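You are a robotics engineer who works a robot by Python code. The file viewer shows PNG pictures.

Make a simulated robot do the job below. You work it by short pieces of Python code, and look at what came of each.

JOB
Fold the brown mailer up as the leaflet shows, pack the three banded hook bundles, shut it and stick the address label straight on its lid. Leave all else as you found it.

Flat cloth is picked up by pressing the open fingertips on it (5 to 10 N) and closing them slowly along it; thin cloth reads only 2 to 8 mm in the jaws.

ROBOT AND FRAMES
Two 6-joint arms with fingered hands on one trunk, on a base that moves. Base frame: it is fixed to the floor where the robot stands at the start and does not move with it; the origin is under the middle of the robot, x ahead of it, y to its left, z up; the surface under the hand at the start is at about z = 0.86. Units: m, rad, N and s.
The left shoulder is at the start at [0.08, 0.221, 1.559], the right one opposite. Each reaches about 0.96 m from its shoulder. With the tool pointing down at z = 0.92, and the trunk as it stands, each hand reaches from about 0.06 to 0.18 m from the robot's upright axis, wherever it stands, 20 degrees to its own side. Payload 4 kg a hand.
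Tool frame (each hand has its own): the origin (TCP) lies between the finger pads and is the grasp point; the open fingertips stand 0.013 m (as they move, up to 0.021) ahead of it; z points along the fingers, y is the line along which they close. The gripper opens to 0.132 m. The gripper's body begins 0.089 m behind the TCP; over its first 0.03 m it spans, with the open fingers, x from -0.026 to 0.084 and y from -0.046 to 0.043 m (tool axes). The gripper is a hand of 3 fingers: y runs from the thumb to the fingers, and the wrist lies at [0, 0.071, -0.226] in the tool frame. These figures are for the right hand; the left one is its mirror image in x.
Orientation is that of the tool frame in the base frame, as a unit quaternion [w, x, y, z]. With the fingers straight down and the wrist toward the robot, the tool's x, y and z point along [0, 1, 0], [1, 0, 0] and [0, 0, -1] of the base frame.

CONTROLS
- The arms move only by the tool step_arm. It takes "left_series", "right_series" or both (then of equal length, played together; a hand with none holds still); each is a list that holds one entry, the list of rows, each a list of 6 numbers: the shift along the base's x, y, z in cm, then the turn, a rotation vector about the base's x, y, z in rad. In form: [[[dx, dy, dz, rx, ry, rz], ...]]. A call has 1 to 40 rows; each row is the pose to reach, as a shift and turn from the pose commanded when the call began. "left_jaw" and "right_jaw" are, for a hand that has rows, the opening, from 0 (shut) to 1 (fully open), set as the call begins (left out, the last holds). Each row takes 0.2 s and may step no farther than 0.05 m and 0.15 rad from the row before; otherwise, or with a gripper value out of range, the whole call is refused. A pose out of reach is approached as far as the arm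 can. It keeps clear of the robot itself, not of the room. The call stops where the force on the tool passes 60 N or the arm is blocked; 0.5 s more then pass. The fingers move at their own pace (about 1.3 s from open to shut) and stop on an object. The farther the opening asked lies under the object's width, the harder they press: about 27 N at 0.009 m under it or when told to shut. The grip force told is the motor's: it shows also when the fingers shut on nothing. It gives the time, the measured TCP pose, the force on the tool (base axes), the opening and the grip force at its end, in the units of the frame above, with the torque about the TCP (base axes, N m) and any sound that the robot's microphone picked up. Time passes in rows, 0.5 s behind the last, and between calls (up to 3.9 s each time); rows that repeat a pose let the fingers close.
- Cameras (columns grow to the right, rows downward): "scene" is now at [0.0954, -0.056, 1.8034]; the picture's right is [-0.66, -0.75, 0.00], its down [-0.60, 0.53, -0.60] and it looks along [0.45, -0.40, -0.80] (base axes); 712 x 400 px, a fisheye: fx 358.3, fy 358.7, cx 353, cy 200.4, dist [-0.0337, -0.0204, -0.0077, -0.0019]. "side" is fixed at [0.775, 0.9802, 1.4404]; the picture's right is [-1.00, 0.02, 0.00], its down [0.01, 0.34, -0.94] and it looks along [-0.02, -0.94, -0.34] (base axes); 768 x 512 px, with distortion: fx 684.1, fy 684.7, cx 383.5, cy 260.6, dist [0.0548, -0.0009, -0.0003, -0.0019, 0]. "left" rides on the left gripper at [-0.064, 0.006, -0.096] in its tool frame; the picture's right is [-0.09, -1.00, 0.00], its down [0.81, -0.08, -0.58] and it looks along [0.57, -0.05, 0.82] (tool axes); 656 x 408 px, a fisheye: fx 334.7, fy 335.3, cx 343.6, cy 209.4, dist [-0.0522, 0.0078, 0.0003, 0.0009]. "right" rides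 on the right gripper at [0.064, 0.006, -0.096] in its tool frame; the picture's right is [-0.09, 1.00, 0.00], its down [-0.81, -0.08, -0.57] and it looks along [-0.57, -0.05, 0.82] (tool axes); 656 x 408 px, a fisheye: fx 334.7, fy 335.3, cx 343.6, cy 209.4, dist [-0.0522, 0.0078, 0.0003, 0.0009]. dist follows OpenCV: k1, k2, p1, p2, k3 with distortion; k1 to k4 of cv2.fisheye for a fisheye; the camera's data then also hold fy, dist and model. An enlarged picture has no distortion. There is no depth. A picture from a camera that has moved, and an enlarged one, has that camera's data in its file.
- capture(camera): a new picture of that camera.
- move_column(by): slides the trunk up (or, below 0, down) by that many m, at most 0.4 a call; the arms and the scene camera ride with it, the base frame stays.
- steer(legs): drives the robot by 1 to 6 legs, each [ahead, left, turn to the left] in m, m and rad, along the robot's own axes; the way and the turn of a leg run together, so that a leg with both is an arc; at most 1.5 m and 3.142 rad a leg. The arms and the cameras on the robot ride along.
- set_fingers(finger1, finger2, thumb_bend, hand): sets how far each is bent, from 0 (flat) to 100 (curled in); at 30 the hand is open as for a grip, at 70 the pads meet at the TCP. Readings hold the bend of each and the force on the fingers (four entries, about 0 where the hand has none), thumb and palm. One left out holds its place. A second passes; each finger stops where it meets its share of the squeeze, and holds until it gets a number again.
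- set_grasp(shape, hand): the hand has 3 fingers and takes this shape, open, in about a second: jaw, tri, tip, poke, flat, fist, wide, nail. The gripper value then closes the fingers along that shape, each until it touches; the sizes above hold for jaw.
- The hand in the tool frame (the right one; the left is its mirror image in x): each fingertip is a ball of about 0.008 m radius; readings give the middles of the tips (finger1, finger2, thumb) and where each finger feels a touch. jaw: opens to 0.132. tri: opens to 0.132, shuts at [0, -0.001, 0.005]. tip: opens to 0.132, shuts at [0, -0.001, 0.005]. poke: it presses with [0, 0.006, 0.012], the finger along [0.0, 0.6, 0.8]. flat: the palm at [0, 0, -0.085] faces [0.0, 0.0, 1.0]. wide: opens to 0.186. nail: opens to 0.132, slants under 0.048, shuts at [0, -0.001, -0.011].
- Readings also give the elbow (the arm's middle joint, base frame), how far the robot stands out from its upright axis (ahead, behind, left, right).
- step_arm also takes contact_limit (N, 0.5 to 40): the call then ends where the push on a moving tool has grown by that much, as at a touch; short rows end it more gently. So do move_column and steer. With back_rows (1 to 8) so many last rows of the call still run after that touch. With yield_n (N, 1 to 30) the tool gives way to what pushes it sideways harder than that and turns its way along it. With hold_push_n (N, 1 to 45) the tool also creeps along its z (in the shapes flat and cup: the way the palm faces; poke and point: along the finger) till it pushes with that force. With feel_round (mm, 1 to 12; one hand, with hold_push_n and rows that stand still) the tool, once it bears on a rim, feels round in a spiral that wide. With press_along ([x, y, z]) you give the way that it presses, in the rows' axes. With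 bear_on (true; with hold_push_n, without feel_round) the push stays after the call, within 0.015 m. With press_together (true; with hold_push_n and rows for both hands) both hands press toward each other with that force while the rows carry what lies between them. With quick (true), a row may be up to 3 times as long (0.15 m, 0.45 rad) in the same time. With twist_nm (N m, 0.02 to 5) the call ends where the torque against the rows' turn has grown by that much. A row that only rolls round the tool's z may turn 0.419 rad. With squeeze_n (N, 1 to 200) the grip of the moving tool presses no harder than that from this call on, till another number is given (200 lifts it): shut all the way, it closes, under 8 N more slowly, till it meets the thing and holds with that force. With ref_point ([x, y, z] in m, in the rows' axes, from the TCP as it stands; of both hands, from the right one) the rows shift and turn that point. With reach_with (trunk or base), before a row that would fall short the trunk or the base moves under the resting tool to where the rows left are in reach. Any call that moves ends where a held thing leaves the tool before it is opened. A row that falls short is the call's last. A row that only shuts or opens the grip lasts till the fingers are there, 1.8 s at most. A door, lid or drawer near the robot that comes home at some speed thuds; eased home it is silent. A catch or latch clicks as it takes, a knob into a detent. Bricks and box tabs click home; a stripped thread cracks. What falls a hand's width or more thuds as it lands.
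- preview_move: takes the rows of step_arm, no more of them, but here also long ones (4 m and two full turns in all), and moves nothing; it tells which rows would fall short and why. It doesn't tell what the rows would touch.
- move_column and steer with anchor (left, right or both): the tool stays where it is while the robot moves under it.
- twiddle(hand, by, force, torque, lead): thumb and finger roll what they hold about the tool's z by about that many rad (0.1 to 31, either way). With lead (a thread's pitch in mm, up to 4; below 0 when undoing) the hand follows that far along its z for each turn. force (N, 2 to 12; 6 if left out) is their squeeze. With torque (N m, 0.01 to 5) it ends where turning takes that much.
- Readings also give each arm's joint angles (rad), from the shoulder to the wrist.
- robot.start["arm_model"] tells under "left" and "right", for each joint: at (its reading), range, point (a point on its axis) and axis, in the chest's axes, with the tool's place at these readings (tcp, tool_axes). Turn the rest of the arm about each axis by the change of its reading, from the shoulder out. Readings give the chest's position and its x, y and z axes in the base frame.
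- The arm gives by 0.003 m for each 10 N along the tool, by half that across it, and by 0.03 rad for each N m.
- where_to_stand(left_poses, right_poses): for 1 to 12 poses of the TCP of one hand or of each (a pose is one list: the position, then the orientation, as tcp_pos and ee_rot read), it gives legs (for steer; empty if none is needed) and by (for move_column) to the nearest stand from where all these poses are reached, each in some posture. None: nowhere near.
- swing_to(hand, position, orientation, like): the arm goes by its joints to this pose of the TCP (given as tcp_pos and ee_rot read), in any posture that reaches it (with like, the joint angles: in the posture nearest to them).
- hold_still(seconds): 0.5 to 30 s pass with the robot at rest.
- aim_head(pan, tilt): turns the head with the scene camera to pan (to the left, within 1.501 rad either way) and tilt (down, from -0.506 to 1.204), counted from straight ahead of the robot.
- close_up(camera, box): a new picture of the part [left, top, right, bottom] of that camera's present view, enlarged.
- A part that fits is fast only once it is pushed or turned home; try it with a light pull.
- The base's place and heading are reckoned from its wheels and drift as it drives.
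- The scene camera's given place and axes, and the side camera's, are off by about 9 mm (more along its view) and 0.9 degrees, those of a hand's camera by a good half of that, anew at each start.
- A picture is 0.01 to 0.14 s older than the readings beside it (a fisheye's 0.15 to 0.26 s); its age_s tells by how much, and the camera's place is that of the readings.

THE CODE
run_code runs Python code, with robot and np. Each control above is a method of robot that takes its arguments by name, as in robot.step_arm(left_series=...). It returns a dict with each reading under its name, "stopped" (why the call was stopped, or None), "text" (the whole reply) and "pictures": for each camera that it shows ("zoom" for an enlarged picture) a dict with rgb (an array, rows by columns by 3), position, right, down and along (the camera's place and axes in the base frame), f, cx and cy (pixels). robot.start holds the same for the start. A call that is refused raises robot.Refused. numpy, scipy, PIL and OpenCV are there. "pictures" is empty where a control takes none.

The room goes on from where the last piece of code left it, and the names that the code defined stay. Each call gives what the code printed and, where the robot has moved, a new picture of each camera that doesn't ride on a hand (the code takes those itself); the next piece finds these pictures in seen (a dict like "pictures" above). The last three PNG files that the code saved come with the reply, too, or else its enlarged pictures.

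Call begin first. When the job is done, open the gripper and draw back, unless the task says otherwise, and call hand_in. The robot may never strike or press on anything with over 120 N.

Request:
begin()

```text
The code runs in /workdir/runs/start0.
time: 0.0
left_tcp_pos: [0.6004, 0.2201, 0.942]
left_ee_rot: [-0.001, 0.707, 0.707, 0.001]
left_force: [0.2, 0.7, -0.2]
left_ft_torque: [0.0, 0.01, -0.02]
left_opening: 0.1321
left_grip_force: 0.0
left_shape: jaw
left_bend: [30.0, 30.0, 30.0]
left_finger forces: [0.1, 0.1, 0.0, 0.0, 0.0, 0.1]
left_fingertips: [[-0.0122, 0.0748, 0.0052], [0.0122, 0.0737, 0.005], [0.0, -0.0747, 0.0034]]
left_joint angles: [0.0, 0.681, 0.0, 0.641, 0.0, -2.018, 0.002]
left_elbow: [0.3481, 0.2207, 1.2889]
right_tcp_pos: [0.2145, -0.6234, 0.9434]
right_ee_rot: [-0.001, 0.707, 0.707, -0.001]
right_force: [0.0, 0.0, -0.2]
right_ft_torque: [-0.02, 0.02, 0.04]
right_opening: 0.1321
right_grip_force: 0.1
right_shape: jaw
right_bend: [30.0, 30.0, 30.0]
right_finger forces: [0.0, 0.1, 0.1, 0.1, 0.0, 0.1]
right_fingertips: [[0.0117, 0.0741, 0.0047], [-0.012, 0.074, 0.0047], [0.0, -0.0744, 0.0043]]
right_joint angles: [1.105, 0.19, 0.0, 1.407, -0.648, -1.885, -1.218]
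right_elbow: [0.1312, -0.3185, 1.1999]
trunk travel left (down, up): [-0.811, 0.029]
robot x, y, heading: [-0.0006, 0.0008, 0.001]
stands out: [0.725, 0.29, 0.291, 0.675]
chest position: [0.0039, -0.0026, 1.558]
chest axes: [[1.0, 0.0, -0.0024], [0.0, 1.0, 0.0009], [0.0024, -0.0009, 1.0]]
head pan, tilt: [-0.726, 0.927]
at 0 s; pictures: scene, side
```

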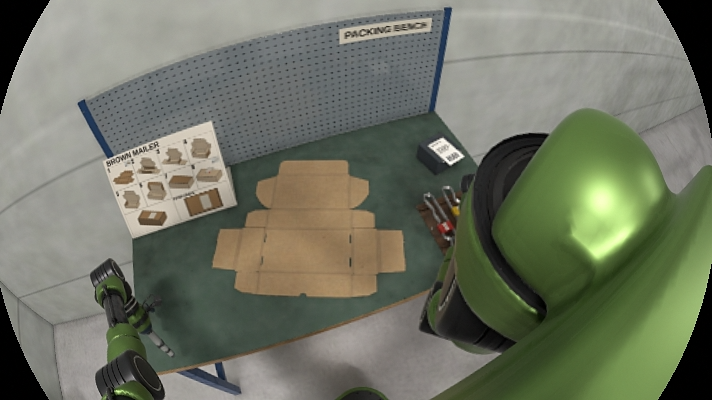

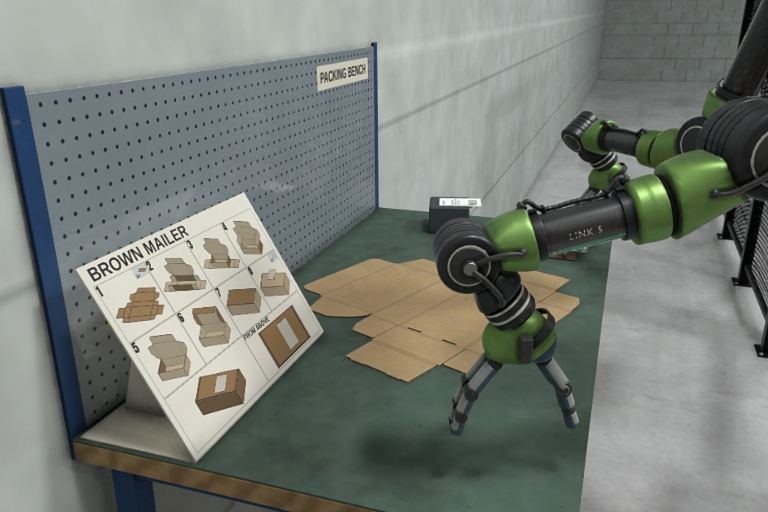

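```python
import numpy as np, cv2
from PIL import Image
def save(p,name): Image.fromarray(np.asarray(p['rgb']).astype(np.uint8)).save(name)
r=robot.close_up(camera='side',box=[70,180,340,470]); p=r['pictures']['zoom']; print(p['rgb'].shape, {k:v for k,v in p.items() if k!='rgb'}); save(p,'a.png')
r=robot.close_up(camera='scene',box=[95,115,245,245]); save(r['pictures']['zoom'],'b.png')
print(robot.start.keys()); print(robot.start['arm_model'])
print({k:v for k,v in robot.start['pictures']['scene'].items() if k!='rgb'})
```

```text
(512, 768, 3) {'position': array([0.775 , 0.9802, 1.4404]), 'right': array([-0.9998,  0.0222,  0.    ]), 'down': array([ 0.0077,  0.3448, -0.9386]), 'along': array([-0.0208, -0.9384, -0.3449]), 'f': 1213.8, 'cx': 689.1, 'cy': 142.6, 'age_s': 0.05}
dict_keys(['stopped', 'text', 'time', 'left_tcp_pos', 'left_ee_rot', 'left_force', 'left_ft_torque', 'left_opening', 'left_grip_force', 'left_shape', 'left_bend', 'left_finger forces', 'left_fingertips', 'left_joint angles', 'left_elbow', 'right_tcp_pos', 'right_ee_rot', 'right_force', 'right_ft_torque', 'right_opening', 'right_grip_force', 'right_shape', 'right_bend', 'right_finger forces', 'right_fingertips', 'right_joint angles', 'right_elbow', 'trunk travel left (down, up)', 'robot x, y, heading', 'stands out', 'chest position', 'chest axes', 'head pan, tilt', 'pictures', 'arm_model'])
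{'left': {'at': [-0.00017, 0.6812, 0.0, 0.64071, 0.00017, -2.01743, 0.00175], 'range': [[-1.8675, 1.8675], [-1.15192, 2.16421], [0.0, 0.0], [0.03491, 2.56563], [-2.86234, 2.86234], [-2.00713, 2.00713], [-3.00197, 3.00197]], 'point': [[0.076, 0.2224, 0.1037], [0.0762, 0.2223, 0.0001], [0.1473, 0.2222, -0.0871], [0.3425, 0.222, -0.2666], [0.4394, 0.2219, -0.3301], [0.6649, 0.2219, -0.3869], [0.6202, 0.2218, -0.4407]], 'axis': [[-0.0024, 0.0009, 1.0], [-0.0001, -1.0, 0.0009], [0.0, 0.0, 0.0], [-0.0001, -1.0, 0.0009], [-0.9698, 0.0003, 0.2439], [-0.0001, -1.0, 0.001], [0.6388, 0.0007, 0.7693]], 'slides': [False, False, False, False, False, False, False], 'tcp': [0.5954, 0.2218, -0.6128], 'tool_axes': [[-0.0013, 1.0, 0.0001], [1.0, 0.0013, 0.0052], [0.0052, 0.0001, -1.0]]}, 'right': {'at': [1.1041, 0.18989, 0.0, 1.40726, -0.64664, -1.88478, -1.21841], 'range': [[-1.8675, 1.8675], [-1.15192, 2.16421], [0.0, 0.0], [0.03491, 2.56563], [-2.86234, 2.86234], [-2.00713, 2.00713], [-3.00197, 3.00197]], 'point': [[0.076, -0.2193, 0.1041], [0.0762, -0.2194, 0.0005], [0.0861, -0.2384, -0.1099], [0.1257, -0.3162, -0.3603], [0.1755, -0.4148, -0.3952], [0.2801, -0.6225, -0.3886], [0.2353, -0.6225, -0.4424]], 'axis': [[0.0024, -0.0009, -1.0], [-0.8931, -0.4499, -0.0017], [0.0, 0.0, 0.0], [-0.8931, -0.4499, -0.0017], [0.4497, -0.8927, 0.0282], [-0.7213, -0.3444, 0.6009], [-0.6398, -0.0007, -0.7685]], 'slides': [False, False, False, False, False, False, False], 'tcp': [0.2102, -0.6227, -0.6145], 'tool_axes': [[0.0001, 1.0, -0.001], [1.0, -0.0001, 0.0038], [0.0038, -0.001, -1.0]]}}
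{'position': array([ 0.0954, -0.056 ,  1.8034]), 'right': array([-0.6646, -0.7472,  0.0009]), 'down': array([-0.5988,  0.5318, -0.5989]), 'along': array([ 0.447 , -0.3985, -0.8008]), 'f': 358.3, 'cx': 353.0, 'cy': 200.4, 'fy': 358.7, 'dist': array([-0.0337, -0.0204, -0.0077, -0.0019]), 'model': 'fisheye', 'age_s': 0.209}
at 0 s; pictures: a.png, b.png
```

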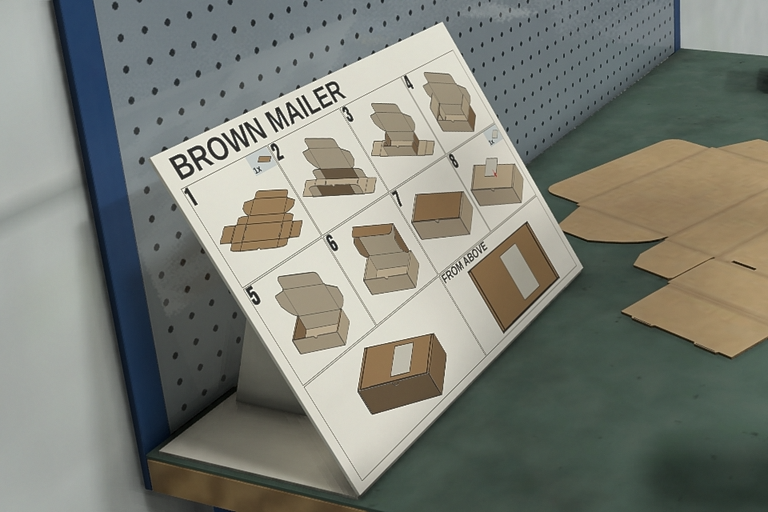

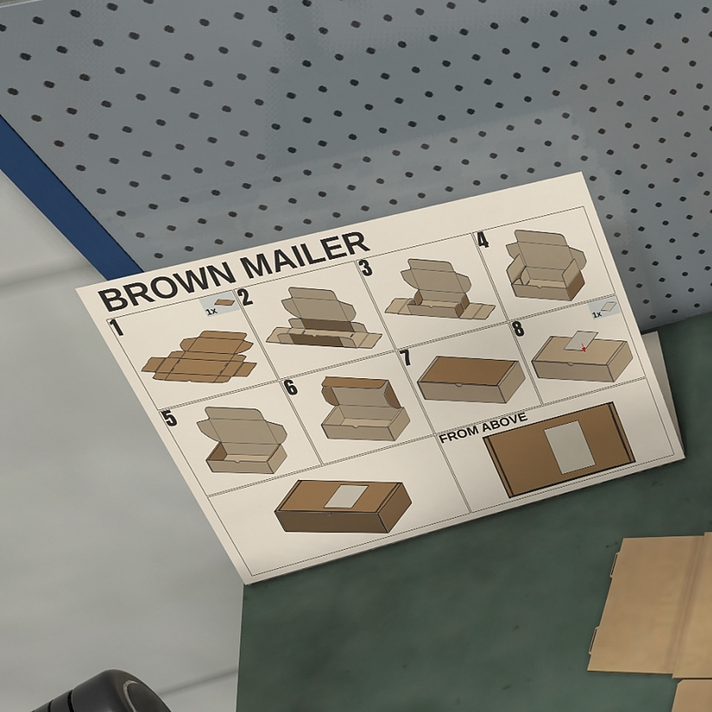

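```python
r=robot.close_up(camera='scene',box=[105,150,170,200]); save(r['pictures']['zoom'],'a.png')
r=robot.close_up(camera='scene',box=[160,130,225,180]); save(r['pictures']['zoom'],'b.png')
r=robot.close_up(camera='scene',box=[135,160,235,230]); save(r['pictures']['zoom'],'c.png')
```

```text
at 0 s; pictures: a.png, b.png, c.png
```

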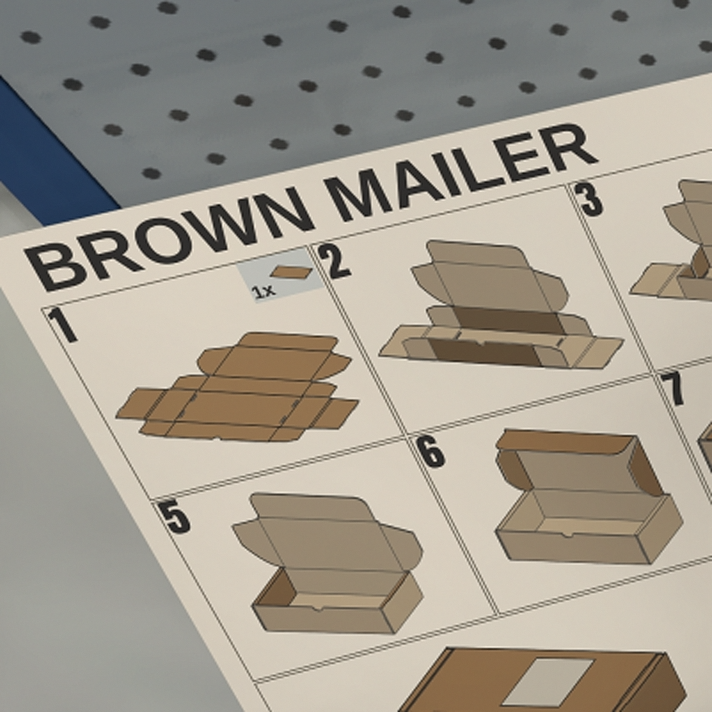

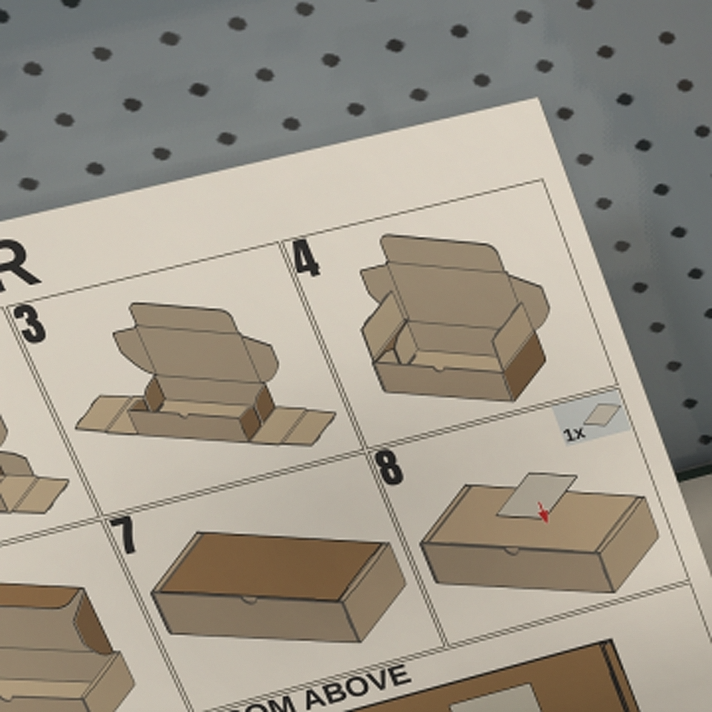

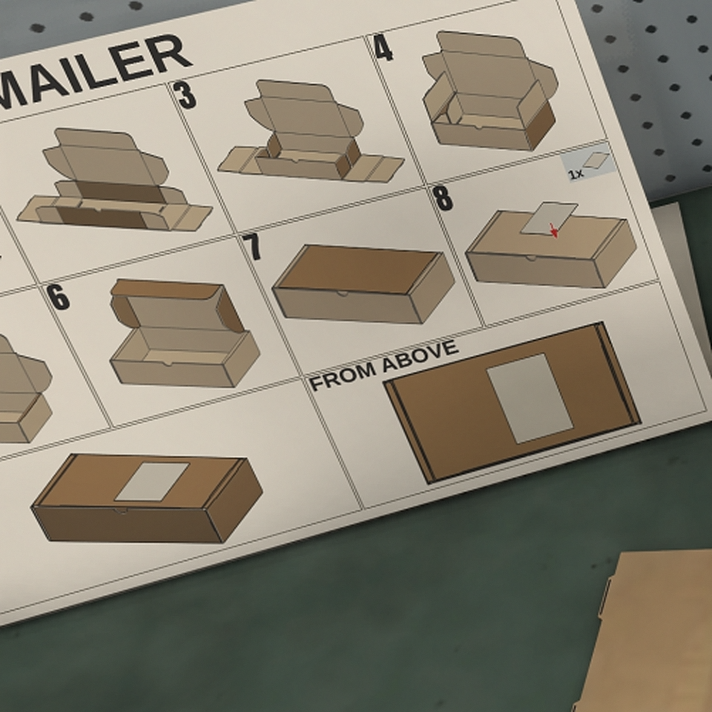

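```python
from scipy.spatial.transform import Rotation as Rot
def ray(p,u,v):
    f=p['f']; fy=p.get('fy',f)
    if 'dist' in p and p.get('dist') is not None:
        K=np.array([[f,0,p['cx']],[0,fy,p['cy']],[0,0,1.]])
        pt=np.array([[[u,v]]],float)
        if p.get('model')=='fisheye': x,y=cv2.fisheye.undistortPoints(pt,K,np.array(p['dist'],float))[0,0]
        else: x,y=cv2.undistortPoints(pt,K,np.array(p['dist'],float))[0,0]
    else: x,y=(u-p['cx'])/f,(v-p['cy'])/fy
    d=x*np.array(p['right'])+y*np.array(p['down'])+np.array(p['along'])
    return np.array(p['position'],float),d/np.linalg.norm(d)
def onz(p,u,v,z=0.86):
    o,d=ray(p,u,v); return o+d*(z-o[2])/d[2]
def proj(p,P):
    P=np.atleast_2d(np.array(P,float))-np.array(p['position'])
    c=np.stack([P@np.array(p['right']),P@np.array(p['down']),P@np.array(p['along'])],1)
    f=p['f']; fy=p.get('fy',f); K=np.array([[f,0,p['cx']],[0,fy,p['cy']],[0,0,1.]])
    if 'dist' in p and p.get('dist') is not None:
        if p.get('model')=='fisheye': uv=cv2.fisheye.projectPoints(c[None],np.zeros(3),np.zeros(3),K,np.array(p['dist'],float))[0][0]
        else: uv=cv2.projectPoints(c,np.zeros(3),np.zeros(3),K,np.array(p['dist'],float))[0][:,0]
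    else: uv=np.stack([c[:,0]/c[:,2]*f+p['cx'],c[:,1]/c[:,2]*fy+p['cy']],1)
    return uv
def tri(*obs):
    A=np.zeros((3,3));b=np.zeros(3);R=[]
    for p,u,v in obs:
        o,d=ray(p,u,v);M=np.eye(3)-np.outer(d,d);A+=M;b+=M@o;R.append((o,M))
    X=np.linalg.solve(A,b)
    return X,[float(np.linalg.norm(M@(X-o))) for o,M in R]
def zoom(cam,box,name=None):
    p=robot.close_up(camera=cam,box=[int(b) for b in box])['pictures']['zoom']
    if name: save(p,name)
    return p
def cap(cam,name=None):
    p=robot.capture(camera=cam)['pictures'][cam]
    if name: save(p,name)
    return p
np.set_printoptions(precision=4,suppress=True,linewidth=150)
z1=zoom('scene',[205,130,415,330],'a.png')
z2=zoom('scene',[390,120,500,260],'b.png')
z3=zoom('side',[400,170,620,290],'c.png')
```

```text
at 0 s; pictures: a.png, b.png, c.png
```

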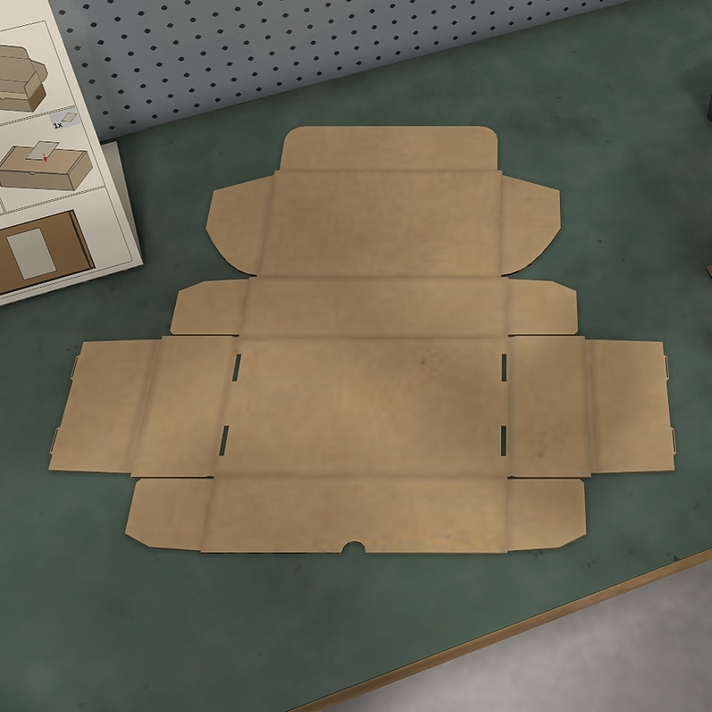

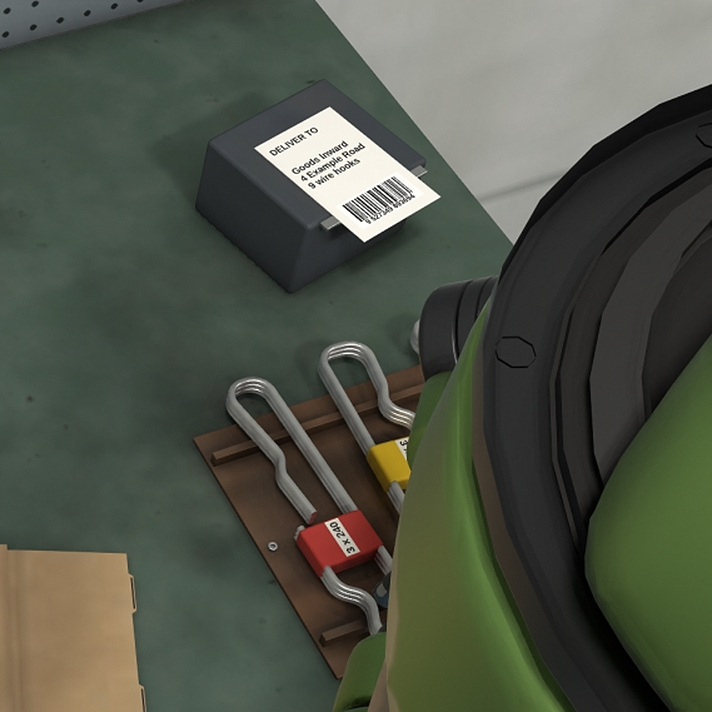

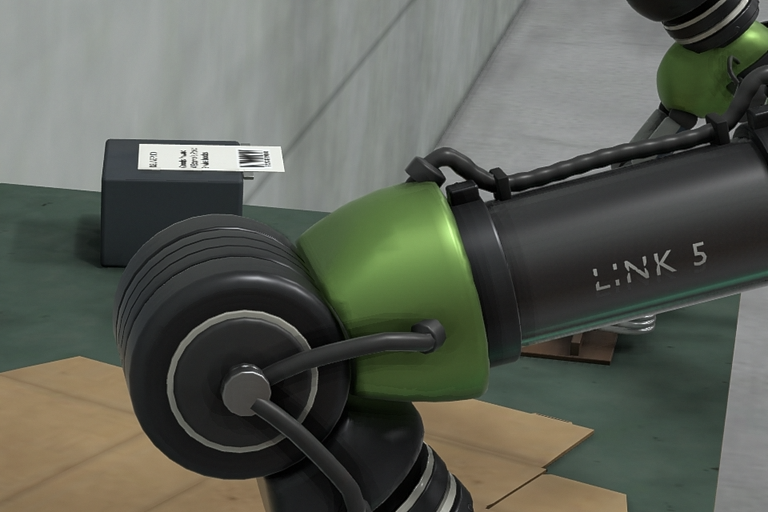

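```python
pts=dict(baseBL=(240,337),baseBR=(508,336),baseFL=(214,477),baseFR=(508,477),frontL=(201,552),frontR=(507,552),backL=(250,277),backR=(508,277),lidL=(275,171),lidR=(502,171),tuckL=(295,127),tuckR=(490,127),
 sideLB=(162,337),sideLF=(131,476),inLB=(83,342),inLF=(49,470),sideRB=(585,336),sideRF=(591,476),inRB=(663,342),inRF=(675,470),earFL=(135,479),earFR=(584,480),earBL=(170,333),earBR=(578,333),edge1=(290,711),edge2=(711,548))
for k,v in pts.items(): print(k,onz(z1,*v,0.862))
def topdown(p,x0,x1,y0,y1,z=0.862,res=0.001,name=None,grid=0.05):
    xs=np.arange(x1,x0,-res); ys=np.arange(y1,y0,-res)
    X,Y=np.meshgrid(xs,ys,indexing='ij')
    P=np.stack([X.ravel(),Y.ravel(),np.full(X.size,z)],1)
    uv=proj(p,P).reshape(X.shape+(2,)).astype(np.float32)
    im=cv2.remap(np.asarray(p['rgb']).astype(np.uint8),uv[...,0],uv[...,1],cv2.INTER_CUBIC)
    if grid:
        for x in np.arange(np.ceil(x0/grid)*grid,x1,grid):
            r=int(round((x1-x)/res)); cv2.line(im,(0,r),(8,r),(255,255,0),1); cv2.putText(im,'%.2f'%x,(10,r+4),0,0.35,(255,255,0),1)
        for y in np.arange(np.ceil(y0/grid)*grid,y1,grid):
            c=int(round((y1-y)/res)); cv2.line(im,(c,0),(c,8),(255,255,0),1); cv2.putText(im,'%.2f'%y,(c-14,20),0,0.35,(255,255,0),1)
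    if name: Image.fromarray(im).save(name)
    return im
sc=cap('scene')
topdown(sc,0.2,1.3,-1.1,0.5,res=0.0015,name='a.png',grid=0.1);
```

```text
baseBL [ 0.7198 -0.2451  0.862 ]
baseBR [ 0.5402 -0.4491  0.862 ]
baseFL [ 0.6062 -0.1421  0.862 ]
baseFR [ 0.4246 -0.3465  0.862 ]
frontL [ 0.5522 -0.0943  0.862 ]
frontR [ 0.3712 -0.298   0.862 ]
backL [ 0.7759 -0.2943  0.862 ]
backR [ 0.5951 -0.4977  0.862 ]
lidL [ 0.8812 -0.3977  0.862 ]
lidR [ 0.71   -0.5905  0.862 ]
tuckL [ 0.9223 -0.454   0.862 ]
tuckR [ 0.7705 -0.625   0.862 ]
sideLB [ 0.7723 -0.186   0.862 ]
sideLF [ 0.6583 -0.085   0.862 ]
inLB [ 0.8201 -0.1232  0.862 ]
inLF [ 0.7145 -0.0308  0.862 ]
sideRB [ 0.4883 -0.5075  0.862 ]
sideRF [ 0.374  -0.4049  0.862 ]
inRB [ 0.4308 -0.5615  0.862 ]
inRF [ 0.3262 -0.4678  0.862 ]
earFL [ 0.6532 -0.0862  0.862 ]
earFR [ 0.3754 -0.3973  0.862 ]
earBL [ 0.7711 -0.1946  0.862 ]
earBR [ 0.4956 -0.5047  0.862 ]
edge1 [ 0.3884 -0.0764  0.862 ]
edge2 [ 0.2529 -0.4366  0.862 ]
at 0 s; pictures: a.png
```

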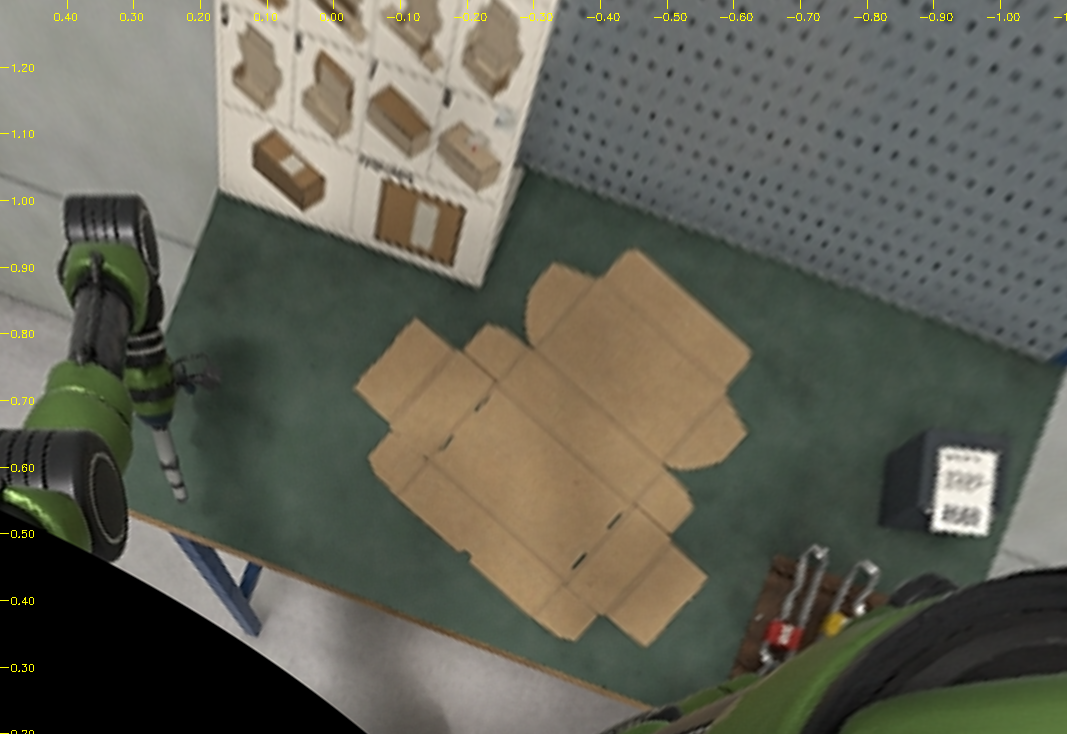

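```python
import time
print(robot.start['text'])
a=zoom('side',[330,290,480,390],'a.png')
b=zoom('side',[290,240,440,340],'b.png')
c=cap('left','c.png')
```

```text
time: 0.0
left_tcp_pos: [0.6004, 0.2201, 0.942]
left_ee_rot: [-0.001, 0.707, 0.707, 0.001]
left_force: [0.2, 0.7, -0.2]
left_ft_torque: [0.0, 0.01, -0.02]
left_opening: 0.1321
left_grip_force: 0.0
left_shape: jaw
left_bend: [30.0, 30.0, 30.0]
left_finger forces: [0.1, 0.1, 0.0, 0.0, 0.0, 0.1]
left_fingertips: [[-0.0122, 0.0748, 0.0052], [0.0122, 0.0737, 0.005], [0.0, -0.0747, 0.0034]]
left_joint angles: [0.0, 0.681, 0.0, 0.641, 0.0, -2.018, 0.002]
left_elbow: [0.3481, 0.2207, 1.2889]
right_tcp_pos: [0.2145, -0.6234, 0.9434]
right_ee_rot: [-0.001, 0.707, 0.707, -0.001]
right_force: [0.0, 0.0, -0.2]
right_ft_torque: [-0.02, 0.02, 0.04]
right_opening: 0.1321
right_grip_force: 0.1
right_shape: jaw
right_bend: [30.0, 30.0, 30.0]
right_finger forces: [0.0, 0.1, 0.1, 0.1, 0.0, 0.1]
right_fingertips: [[0.0117, 0.0741, 0.0047], [-0.012, 0.074, 0.0047], [0.0, -0.0744, 0.0043]]
right_joint angles: [1.105, 0.19, 0.0, 1.407, -0.648, -1.885, -1.218]
right_elbow: [0.1312, -0.3185, 1.1999]
trunk travel left (down, up): [-0.811, 0.029]
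robot x, y, heading: [-0.0006, 0.0008, 0.001]
stands out: [0.725, 0.29, 0.291, 0.675]
chest position: [0.0039, -0.0026, 1.558]
chest axes: [[1.0, 0.0, -0.0024], [0.0, 1.0, 0.0009], [0.0024, -0.0009, 1.0]]
head pan, tilt: [-0.726, 0.927]
at 0 s; pictures: a.png, b.png, c.png
```

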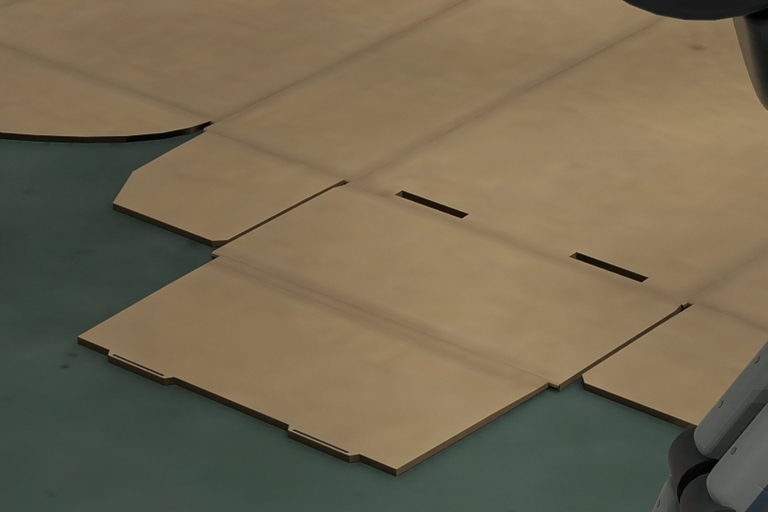

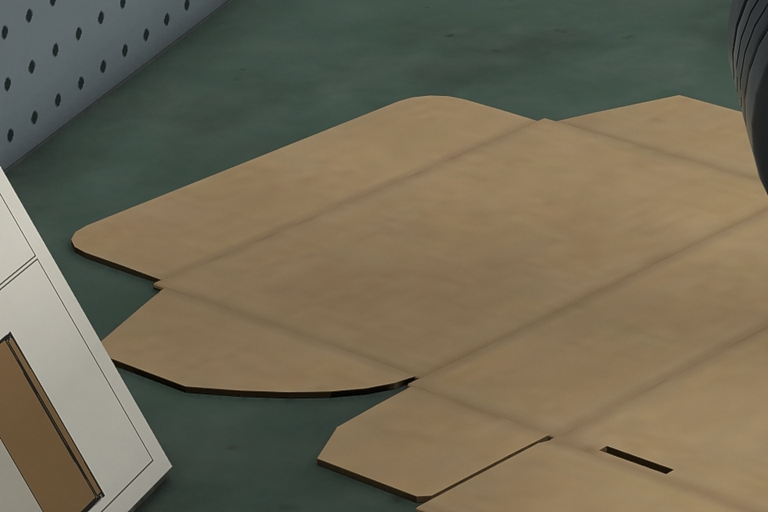

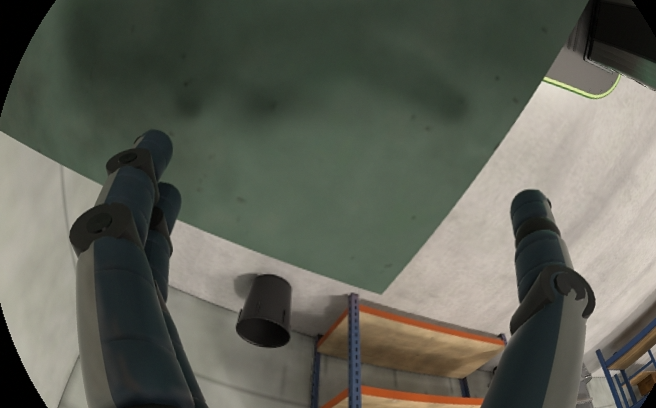

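```python
def brief(r,h=('left','right')):
    if r.get('stopped'): print('STOPPED:',r['stopped'])
    for s in h:
        print(s,'p',np.array(r[s+'_tcp_pos']),'q',np.array(r[s+'_ee_rot']),'F',r[s+'_force'],'T',r[s+'_ft_torque'],'op',r[s+'_opening'],'g',r[s+'_grip_force'],'ff',r[s+'_finger forces'])
r=robot.step_arm(left_series=[[[0,0,2,0,0,0],[0,0,4,0,0,0]]])
print(r['text'])
ims=[]
for sh in ['nail','poke','flat','fist']:
    r=robot.set_grasp(shape=sh,hand='left'); print(sh,r['left_fingertips'],r['left_bend'],r['left_opening'])
    p=zoom('side',[420,260,610,430]); ims.append(np.asarray(p['rgb']))
Image.fromarray(np.vstack([np.hstack(ims[:2]),np.hstack(ims[2:])]).astype(np.uint8)).save('a.png')
```

```text
time: 0.7
left_tcp_pos: [0.6, 0.219, 0.9451]
left_ee_rot: [-0.002, 0.707, 0.707, 0.002]
left_force: [0.3, 0.1, 0.8]
left_ft_torque: [0.0, 0.01, -0.02]
left_opening: 0.1321
left_grip_force: 0.2
left_shape: jaw
left_bend: [30.0, 30.0, 30.0]
left_finger forces: [0.0, 0.1, 0.0, 0.0, 0.0, 0.1]
left_fingertips: [[-0.0122, 0.0748, 0.0052], [0.0122, 0.0737, 0.005], [0.0, -0.0747, 0.0034]]
left_joint angles: [0.0, 0.682, 0.0, 0.641, 0.0, -2.019, 0.003]
left_elbow: [0.3494, 0.2235, 1.2902]
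left hand out of reach, approached as far as the arm can: row 1 (row 1: joint 5 at its end (1 is at the shoulder); short by 0.018 m and 0.0 rad)
right_tcp_pos: [0.2148, -0.6237, 0.9434]
right_ee_rot: [-0.002, 0.707, 0.707, 0.0]
right_force: [-0.5, 0.9, 0.2]
right_ft_torque: [0.01, -0.03, -0.01]
right_opening: 0.1321
right_grip_force: 0.0
right_shape: jaw
right_bend: [30.0, 30.0, 30.0]
right_finger forces: [0.1, 0.1, 0.1, 0.1, 0.0, 0.1]
right_fingertips: [[0.0117, 0.0741, 0.0047], [-0.012, 0.074, 0.0047], [0.0, -0.0744, 0.0043]]
right_joint angles: [1.103, 0.192, 0.0, 1.405, -0.648, -1.885, -1.218]
right_elbow: [0.1278, -0.3176, 1.1976]
left joints allow a turn about the tool's z of: [2.967, -2.967]
trunk travel left (down, up): [-0.811, 0.029]
robot x, y, heading: [-0.0006, 0.0008, 0.001]
stands out: [0.726, 0.29, 0.291, 0.675]
chest position: [0.0039, -0.0026, 1.558]
chest axes: [[1.0, 0.0, -0.0024], [0.0, 1.0, 0.0009], [0.0024, -0.0009, 1.0]]
head pan, tilt: [-0.726, 0.927]
nail [[-0.0122, 0.0748, 0.0052], [0.0122, 0.0737, 0.005], [0.0, -0.0747, 0.0034]] [30.0, 30.0, 30.0] 0.1321
poke [[-0.0123, 0.011, -0.0202], [0.0118, 0.0119, -0.0202], [0.0002, 0.0255, -0.0103]] [75.0, 75.0, 71.0] 0.0
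flat [[-0.0124, 0.0101, 0.0136], [0.012, 0.0093, 0.0128], [-0.0001, 0.0187, 0.0029]] [65.0, 65.0, 2.0] 0.1264
fist [[-0.0124, -0.0347, -0.0764], [0.012, -0.0357, -0.0751], [-0.0003, 0.0062, 0.0045]] [100.0, 100.0, 70.0] 0.0001
at 5 s; pictures: scene, side, a.png
```

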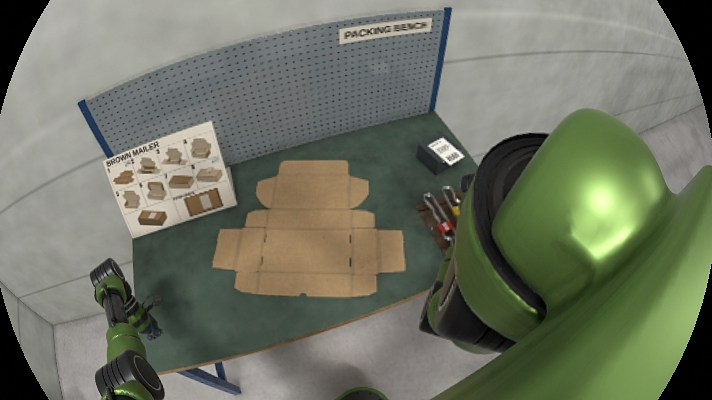

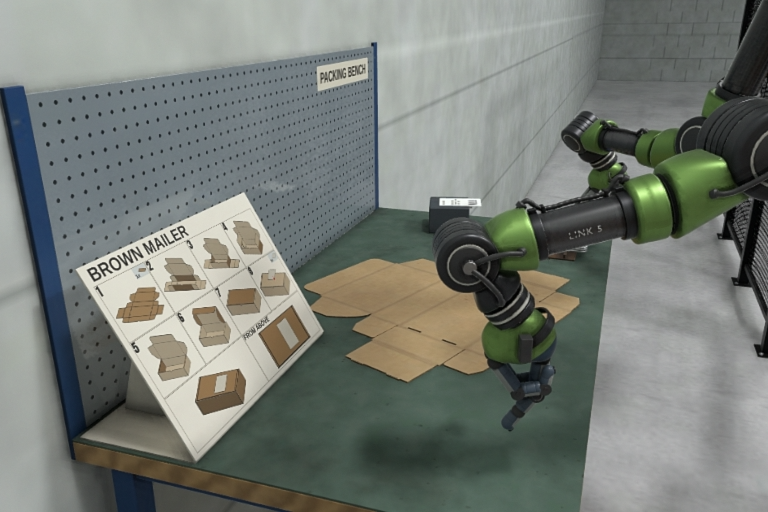

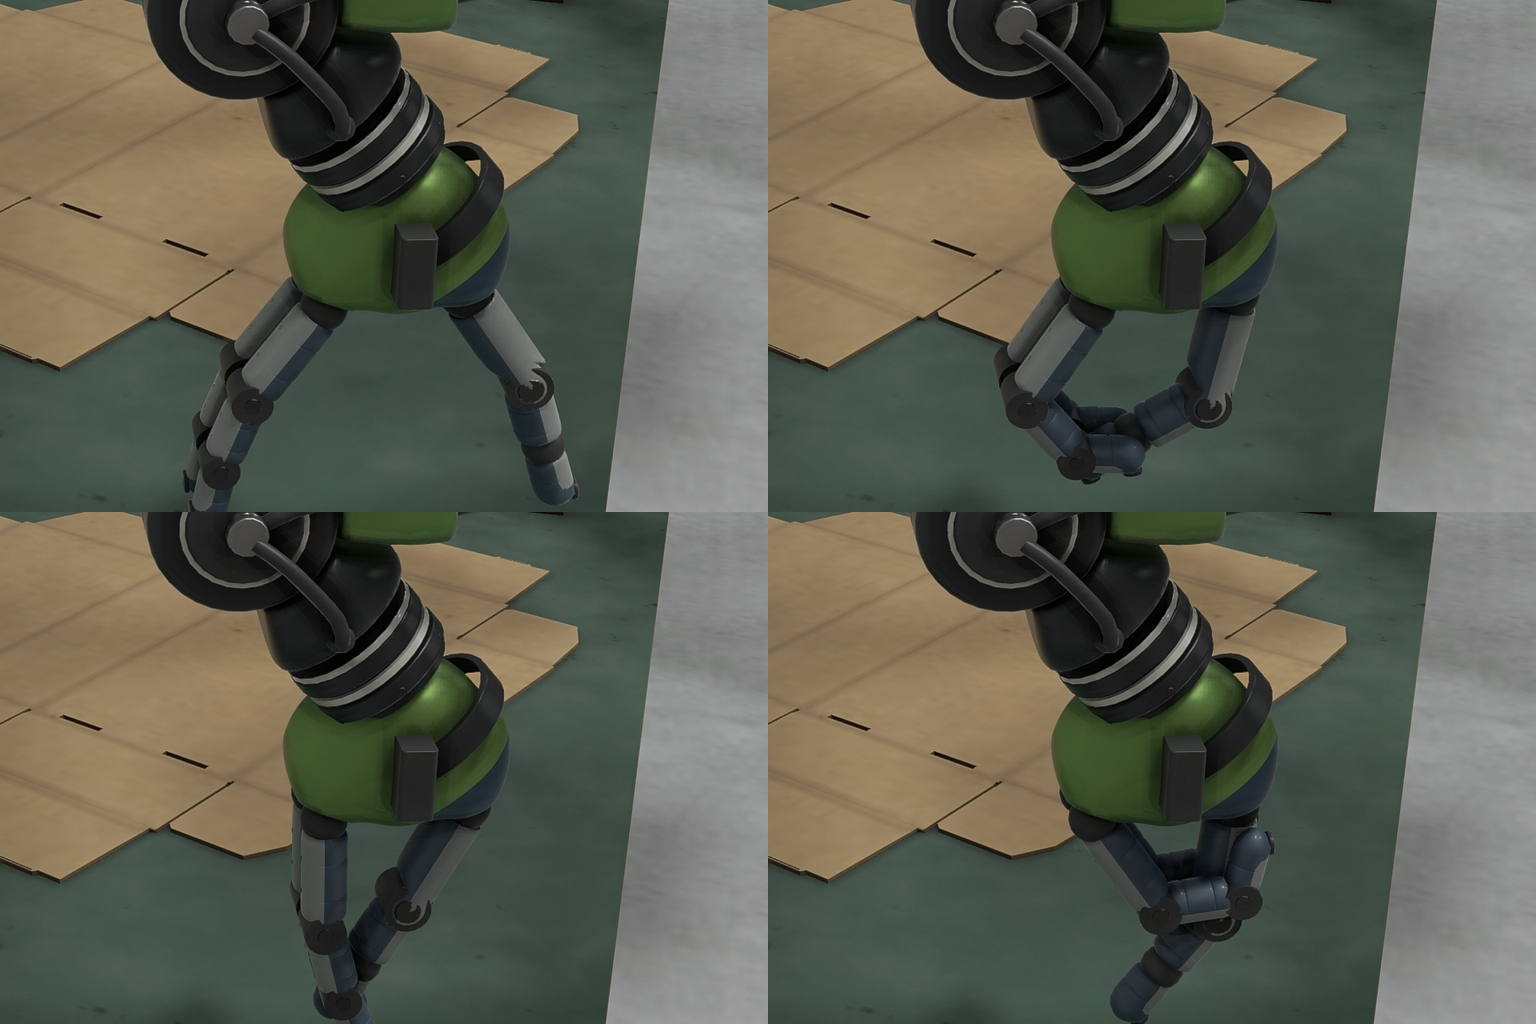

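```python
r=robot.set_grasp(shape='jaw',hand='left'); print(r['left_fingertips'],r['left_bend'])
r=robot.set_grasp(shape='nail',hand='left')
ims=[]
Z=[[0,0,0,0,0,0]]
for j in [0.5,0.33,0.15,0.0]:
    r=robot.step_arm(left_series=[Z],left_jaw=j); print(j,r['left_fingertips'],r['left_bend'],r['left_opening'],r['left_tcp_pos'])
    p=zoom('side',[455,350,575,445]); ims.append(np.asarray(p['rgb']))
Image.fromarray(np.vstack([np.hstack(ims[:2]),np.hstack(ims[2:])]).astype(np.uint8)).save('a.png')
cap('left','b.png');
```

```text
[[-0.0117, -0.0428, -0.0257], [0.0118, -0.0427, -0.0259], [-0.0001, -0.0265, 0.0138]] [95.0, 95.0, 70.0]
0.5 [[-0.0126, 0.0405, 0.0008], [0.0115, 0.0412, 0.0006], [0.0005, -0.0417, -0.0002]] [51.0, 51.0, 48.0] 0.066 [0.6, 0.219, 0.9451]
0.33 [[-0.0123, 0.0289, -0.0109], [0.012, 0.0292, -0.0116], [0.0009, -0.0292, -0.0123]] [61.0, 61.0, 48.0] 0.0427 [0.6, 0.2191, 0.9451]
0.15 [[-0.0112, 0.0178, -0.0109], [0.0119, 0.0179, -0.0108], [0.0002, -0.0186, -0.012]] [70.0, 70.0, 49.0] 0.0193 [0.6, 0.2191, 0.9451]
0.0 [[-0.0118, 0.0015, -0.0144], [0.0126, 0.0022, -0.0132], [0.0006, -0.0009, -0.0165]] [78.0, 78.0, 63.0] 0.0002 [0.6, 0.219, 0.9451]
at 15 s; pictures: scene, side, a.png, b.png
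```

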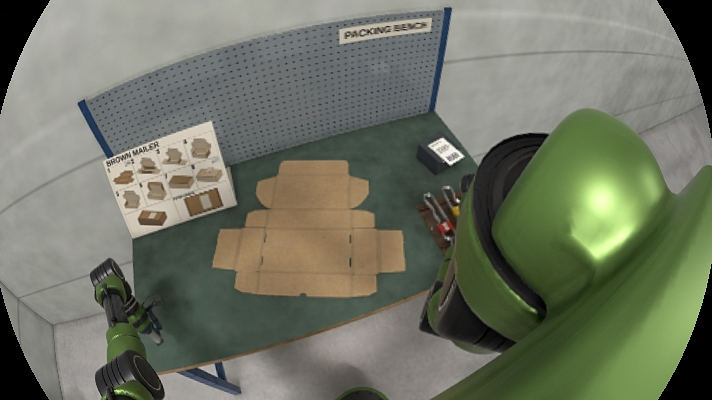

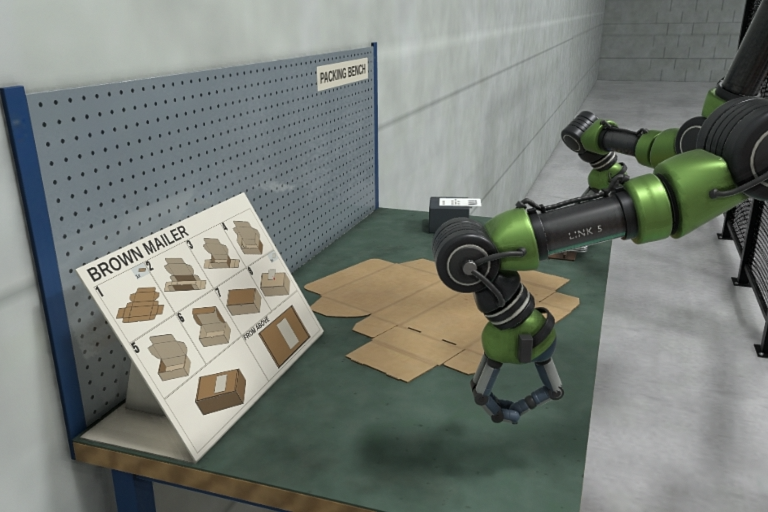

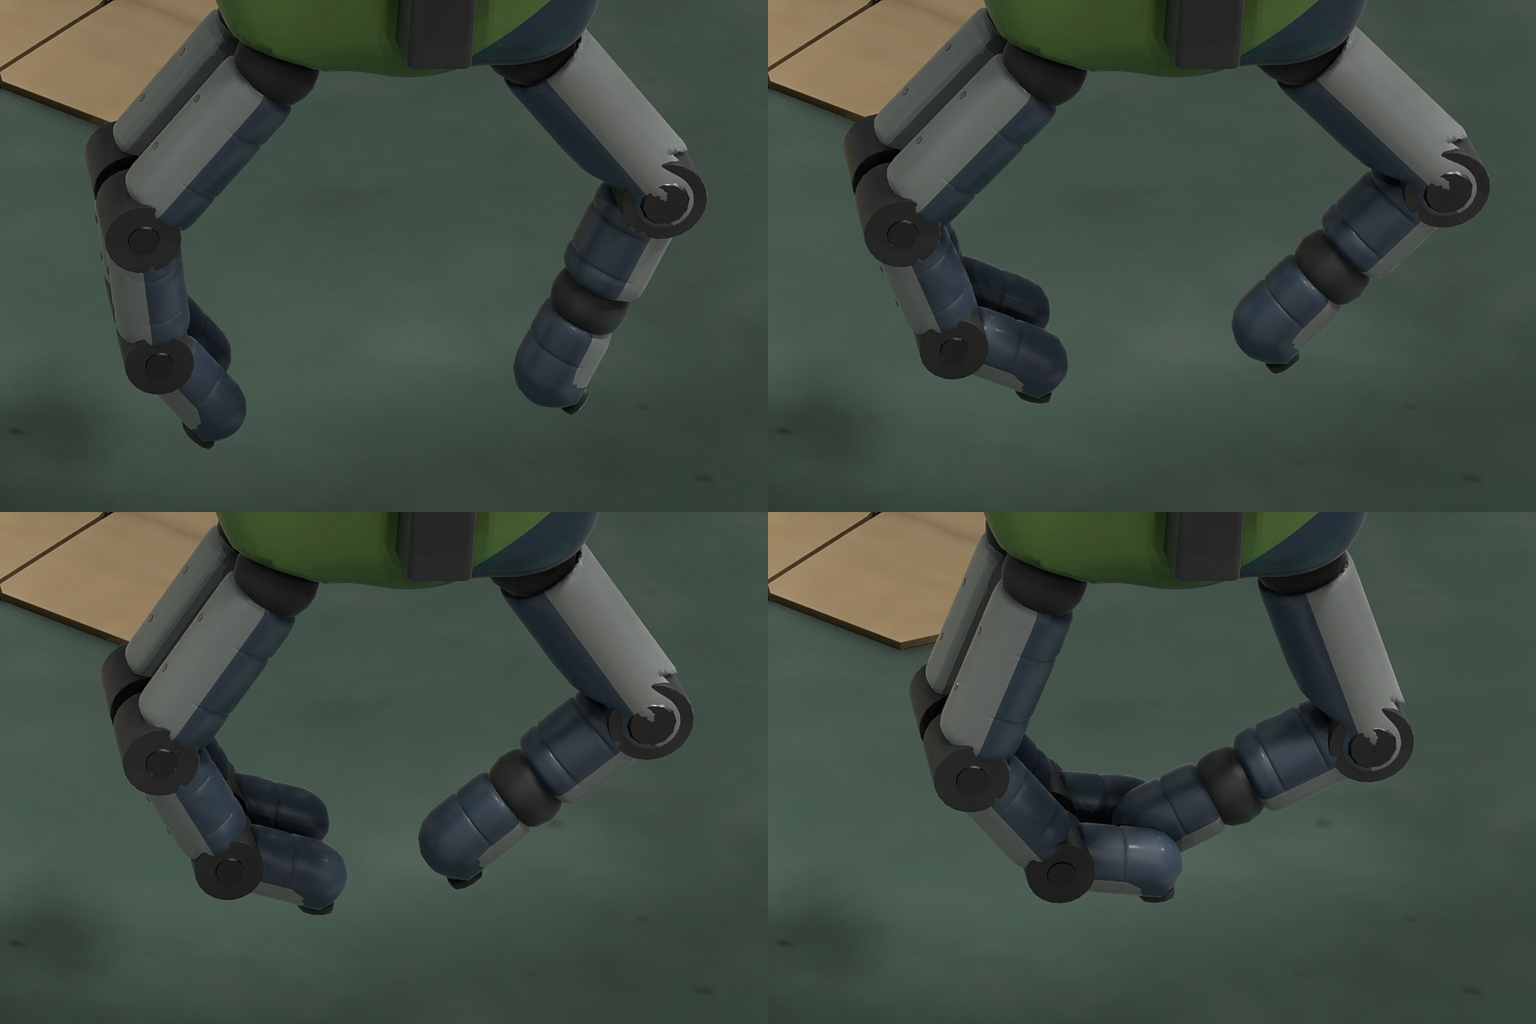

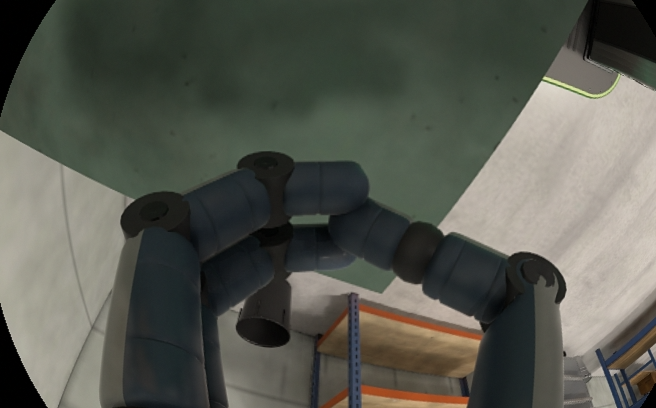

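```python
r=robot.step_arm(left_series=[Z],left_jaw=1.0)
r=robot.set_grasp(shape='jaw',hand='left'); print(r['left_fingertips'],r['left_bend'])
AM=robot.start['arm_model']
IDX=[0,1,3,4,5,6]
def skew(a): return np.array([[0,-a[2],a[1]],[a[2],0,-a[0]],[-a[1],a[0],0]])
class Arm:
    def __init__(s,h):
        m=AM[h]; s.at=np.array(m['at'])[IDX]; s.rng=np.array(m['range'])[IDX]; s.pt=np.array(m['point'])[IDX]
        s.ax=np.array(m['axis'])[IDX]; s.ax/=np.linalg.norm(s.ax,axis=1)[:,None]
        s.tcp=np.array(m['tcp']); s.R0=Rot.from_matrix(np.array(m['tool_axes']).T).as_matrix()
        s.K=[skew(a) for a in s.ax]; s.K2=[k@k for k in s.K]
    def fk(s,q,full=False):
        R=np.eye(3);t=np.zeros(3);P=[];A=[]
        for i in range(6):
            P.append(R@s.pt[i]+t);A.append(R@s.ax[i])
            d=q[i]-s.at[i];Ri=np.eye(3)+np.sin(d)*s.K[i]+(1-np.cos(d))*s.K2[i]
            t=t+R@(s.pt[i]-Ri@s.pt[i]);R=R@Ri
        p=R@s.tcp+t;Rt=R@s.R0
        return (p,Rt,np.array(P),np.array(A)) if full else (p,Rt)
    def ik(s,p,R,q0,it=60,lim=True):
        q=np.array(q0,float)
        for k in range(it):
            pp,RR,P,A=s.fk(q,True)
            e=np.r_[p-pp,0.3*Rot.from_matrix(R@RR.T).as_rotvec()]
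            if np.linalg.norm(e)<2e-4: break
            J=np.vstack([np.cross(A,pp-P).T,0.3*A.T])
            dq=np.linalg.solve(J.T@J+1e-4*np.eye(6),J.T@e)
            dq*=min(1,0.4/np.abs(dq).max()); q=q+dq
            if lim: q=np.clip(q,s.rng[:,0],s.rng[:,1])
        return q,np.linalg.norm(e)
    def margin(s,q): return np.minimum(q-s.rng[:,0],s.rng[:,1]-q).min()
ARM={h:Arm(h) for h in('left','right')}
def q2R(q): return Rot.from_quat([q[1],q[2],q[3],q[0]]).as_matrix()
def R2q(R): x=Rot.from_matrix(R).as_quat(); return [float(x[3]),float(x[0]),float(x[1]),float(x[2])]
for h in ARM:
    q=np.array(r[h+'_joint angles'])[IDX]; p,R=ARM[h].fk(q); C=np.array(r['chest axes']).T
    print(h,C@p+np.array(r['chest position']),r[h+'_tcp_pos'],R2q(C@R),r[h+'_ee_rot'])
r=robot.aim_head(pan=-0.3,tilt=1.2)
cap('right','b.png');
```

```text
[[-0.0121, 0.0738, 0.0054], [0.0122, 0.0736, 0.0049], [0.0005, -0.0754, 0.0042]] [30.0, 30.0, 28.0]
left [0.5981 0.22   0.9446] [0.6, 0.2191, 0.9451] [0.00012421852071437447, 0.7062626945494723, 0.7079482258026336, 0.0015167202712670796] [-0.002, 0.707, 0.707, 0.002]
right [ 0.2131 -0.6254  0.9427] [0.2147, -0.6237, 0.9434] [0.00025672093744662314, 0.7069238044561409, 0.7072896277534374, -0.0002264067590271885] [-0.002, 0.707, 0.707, 0.0]
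at 20 s; pictures: scene, side, b.png
```

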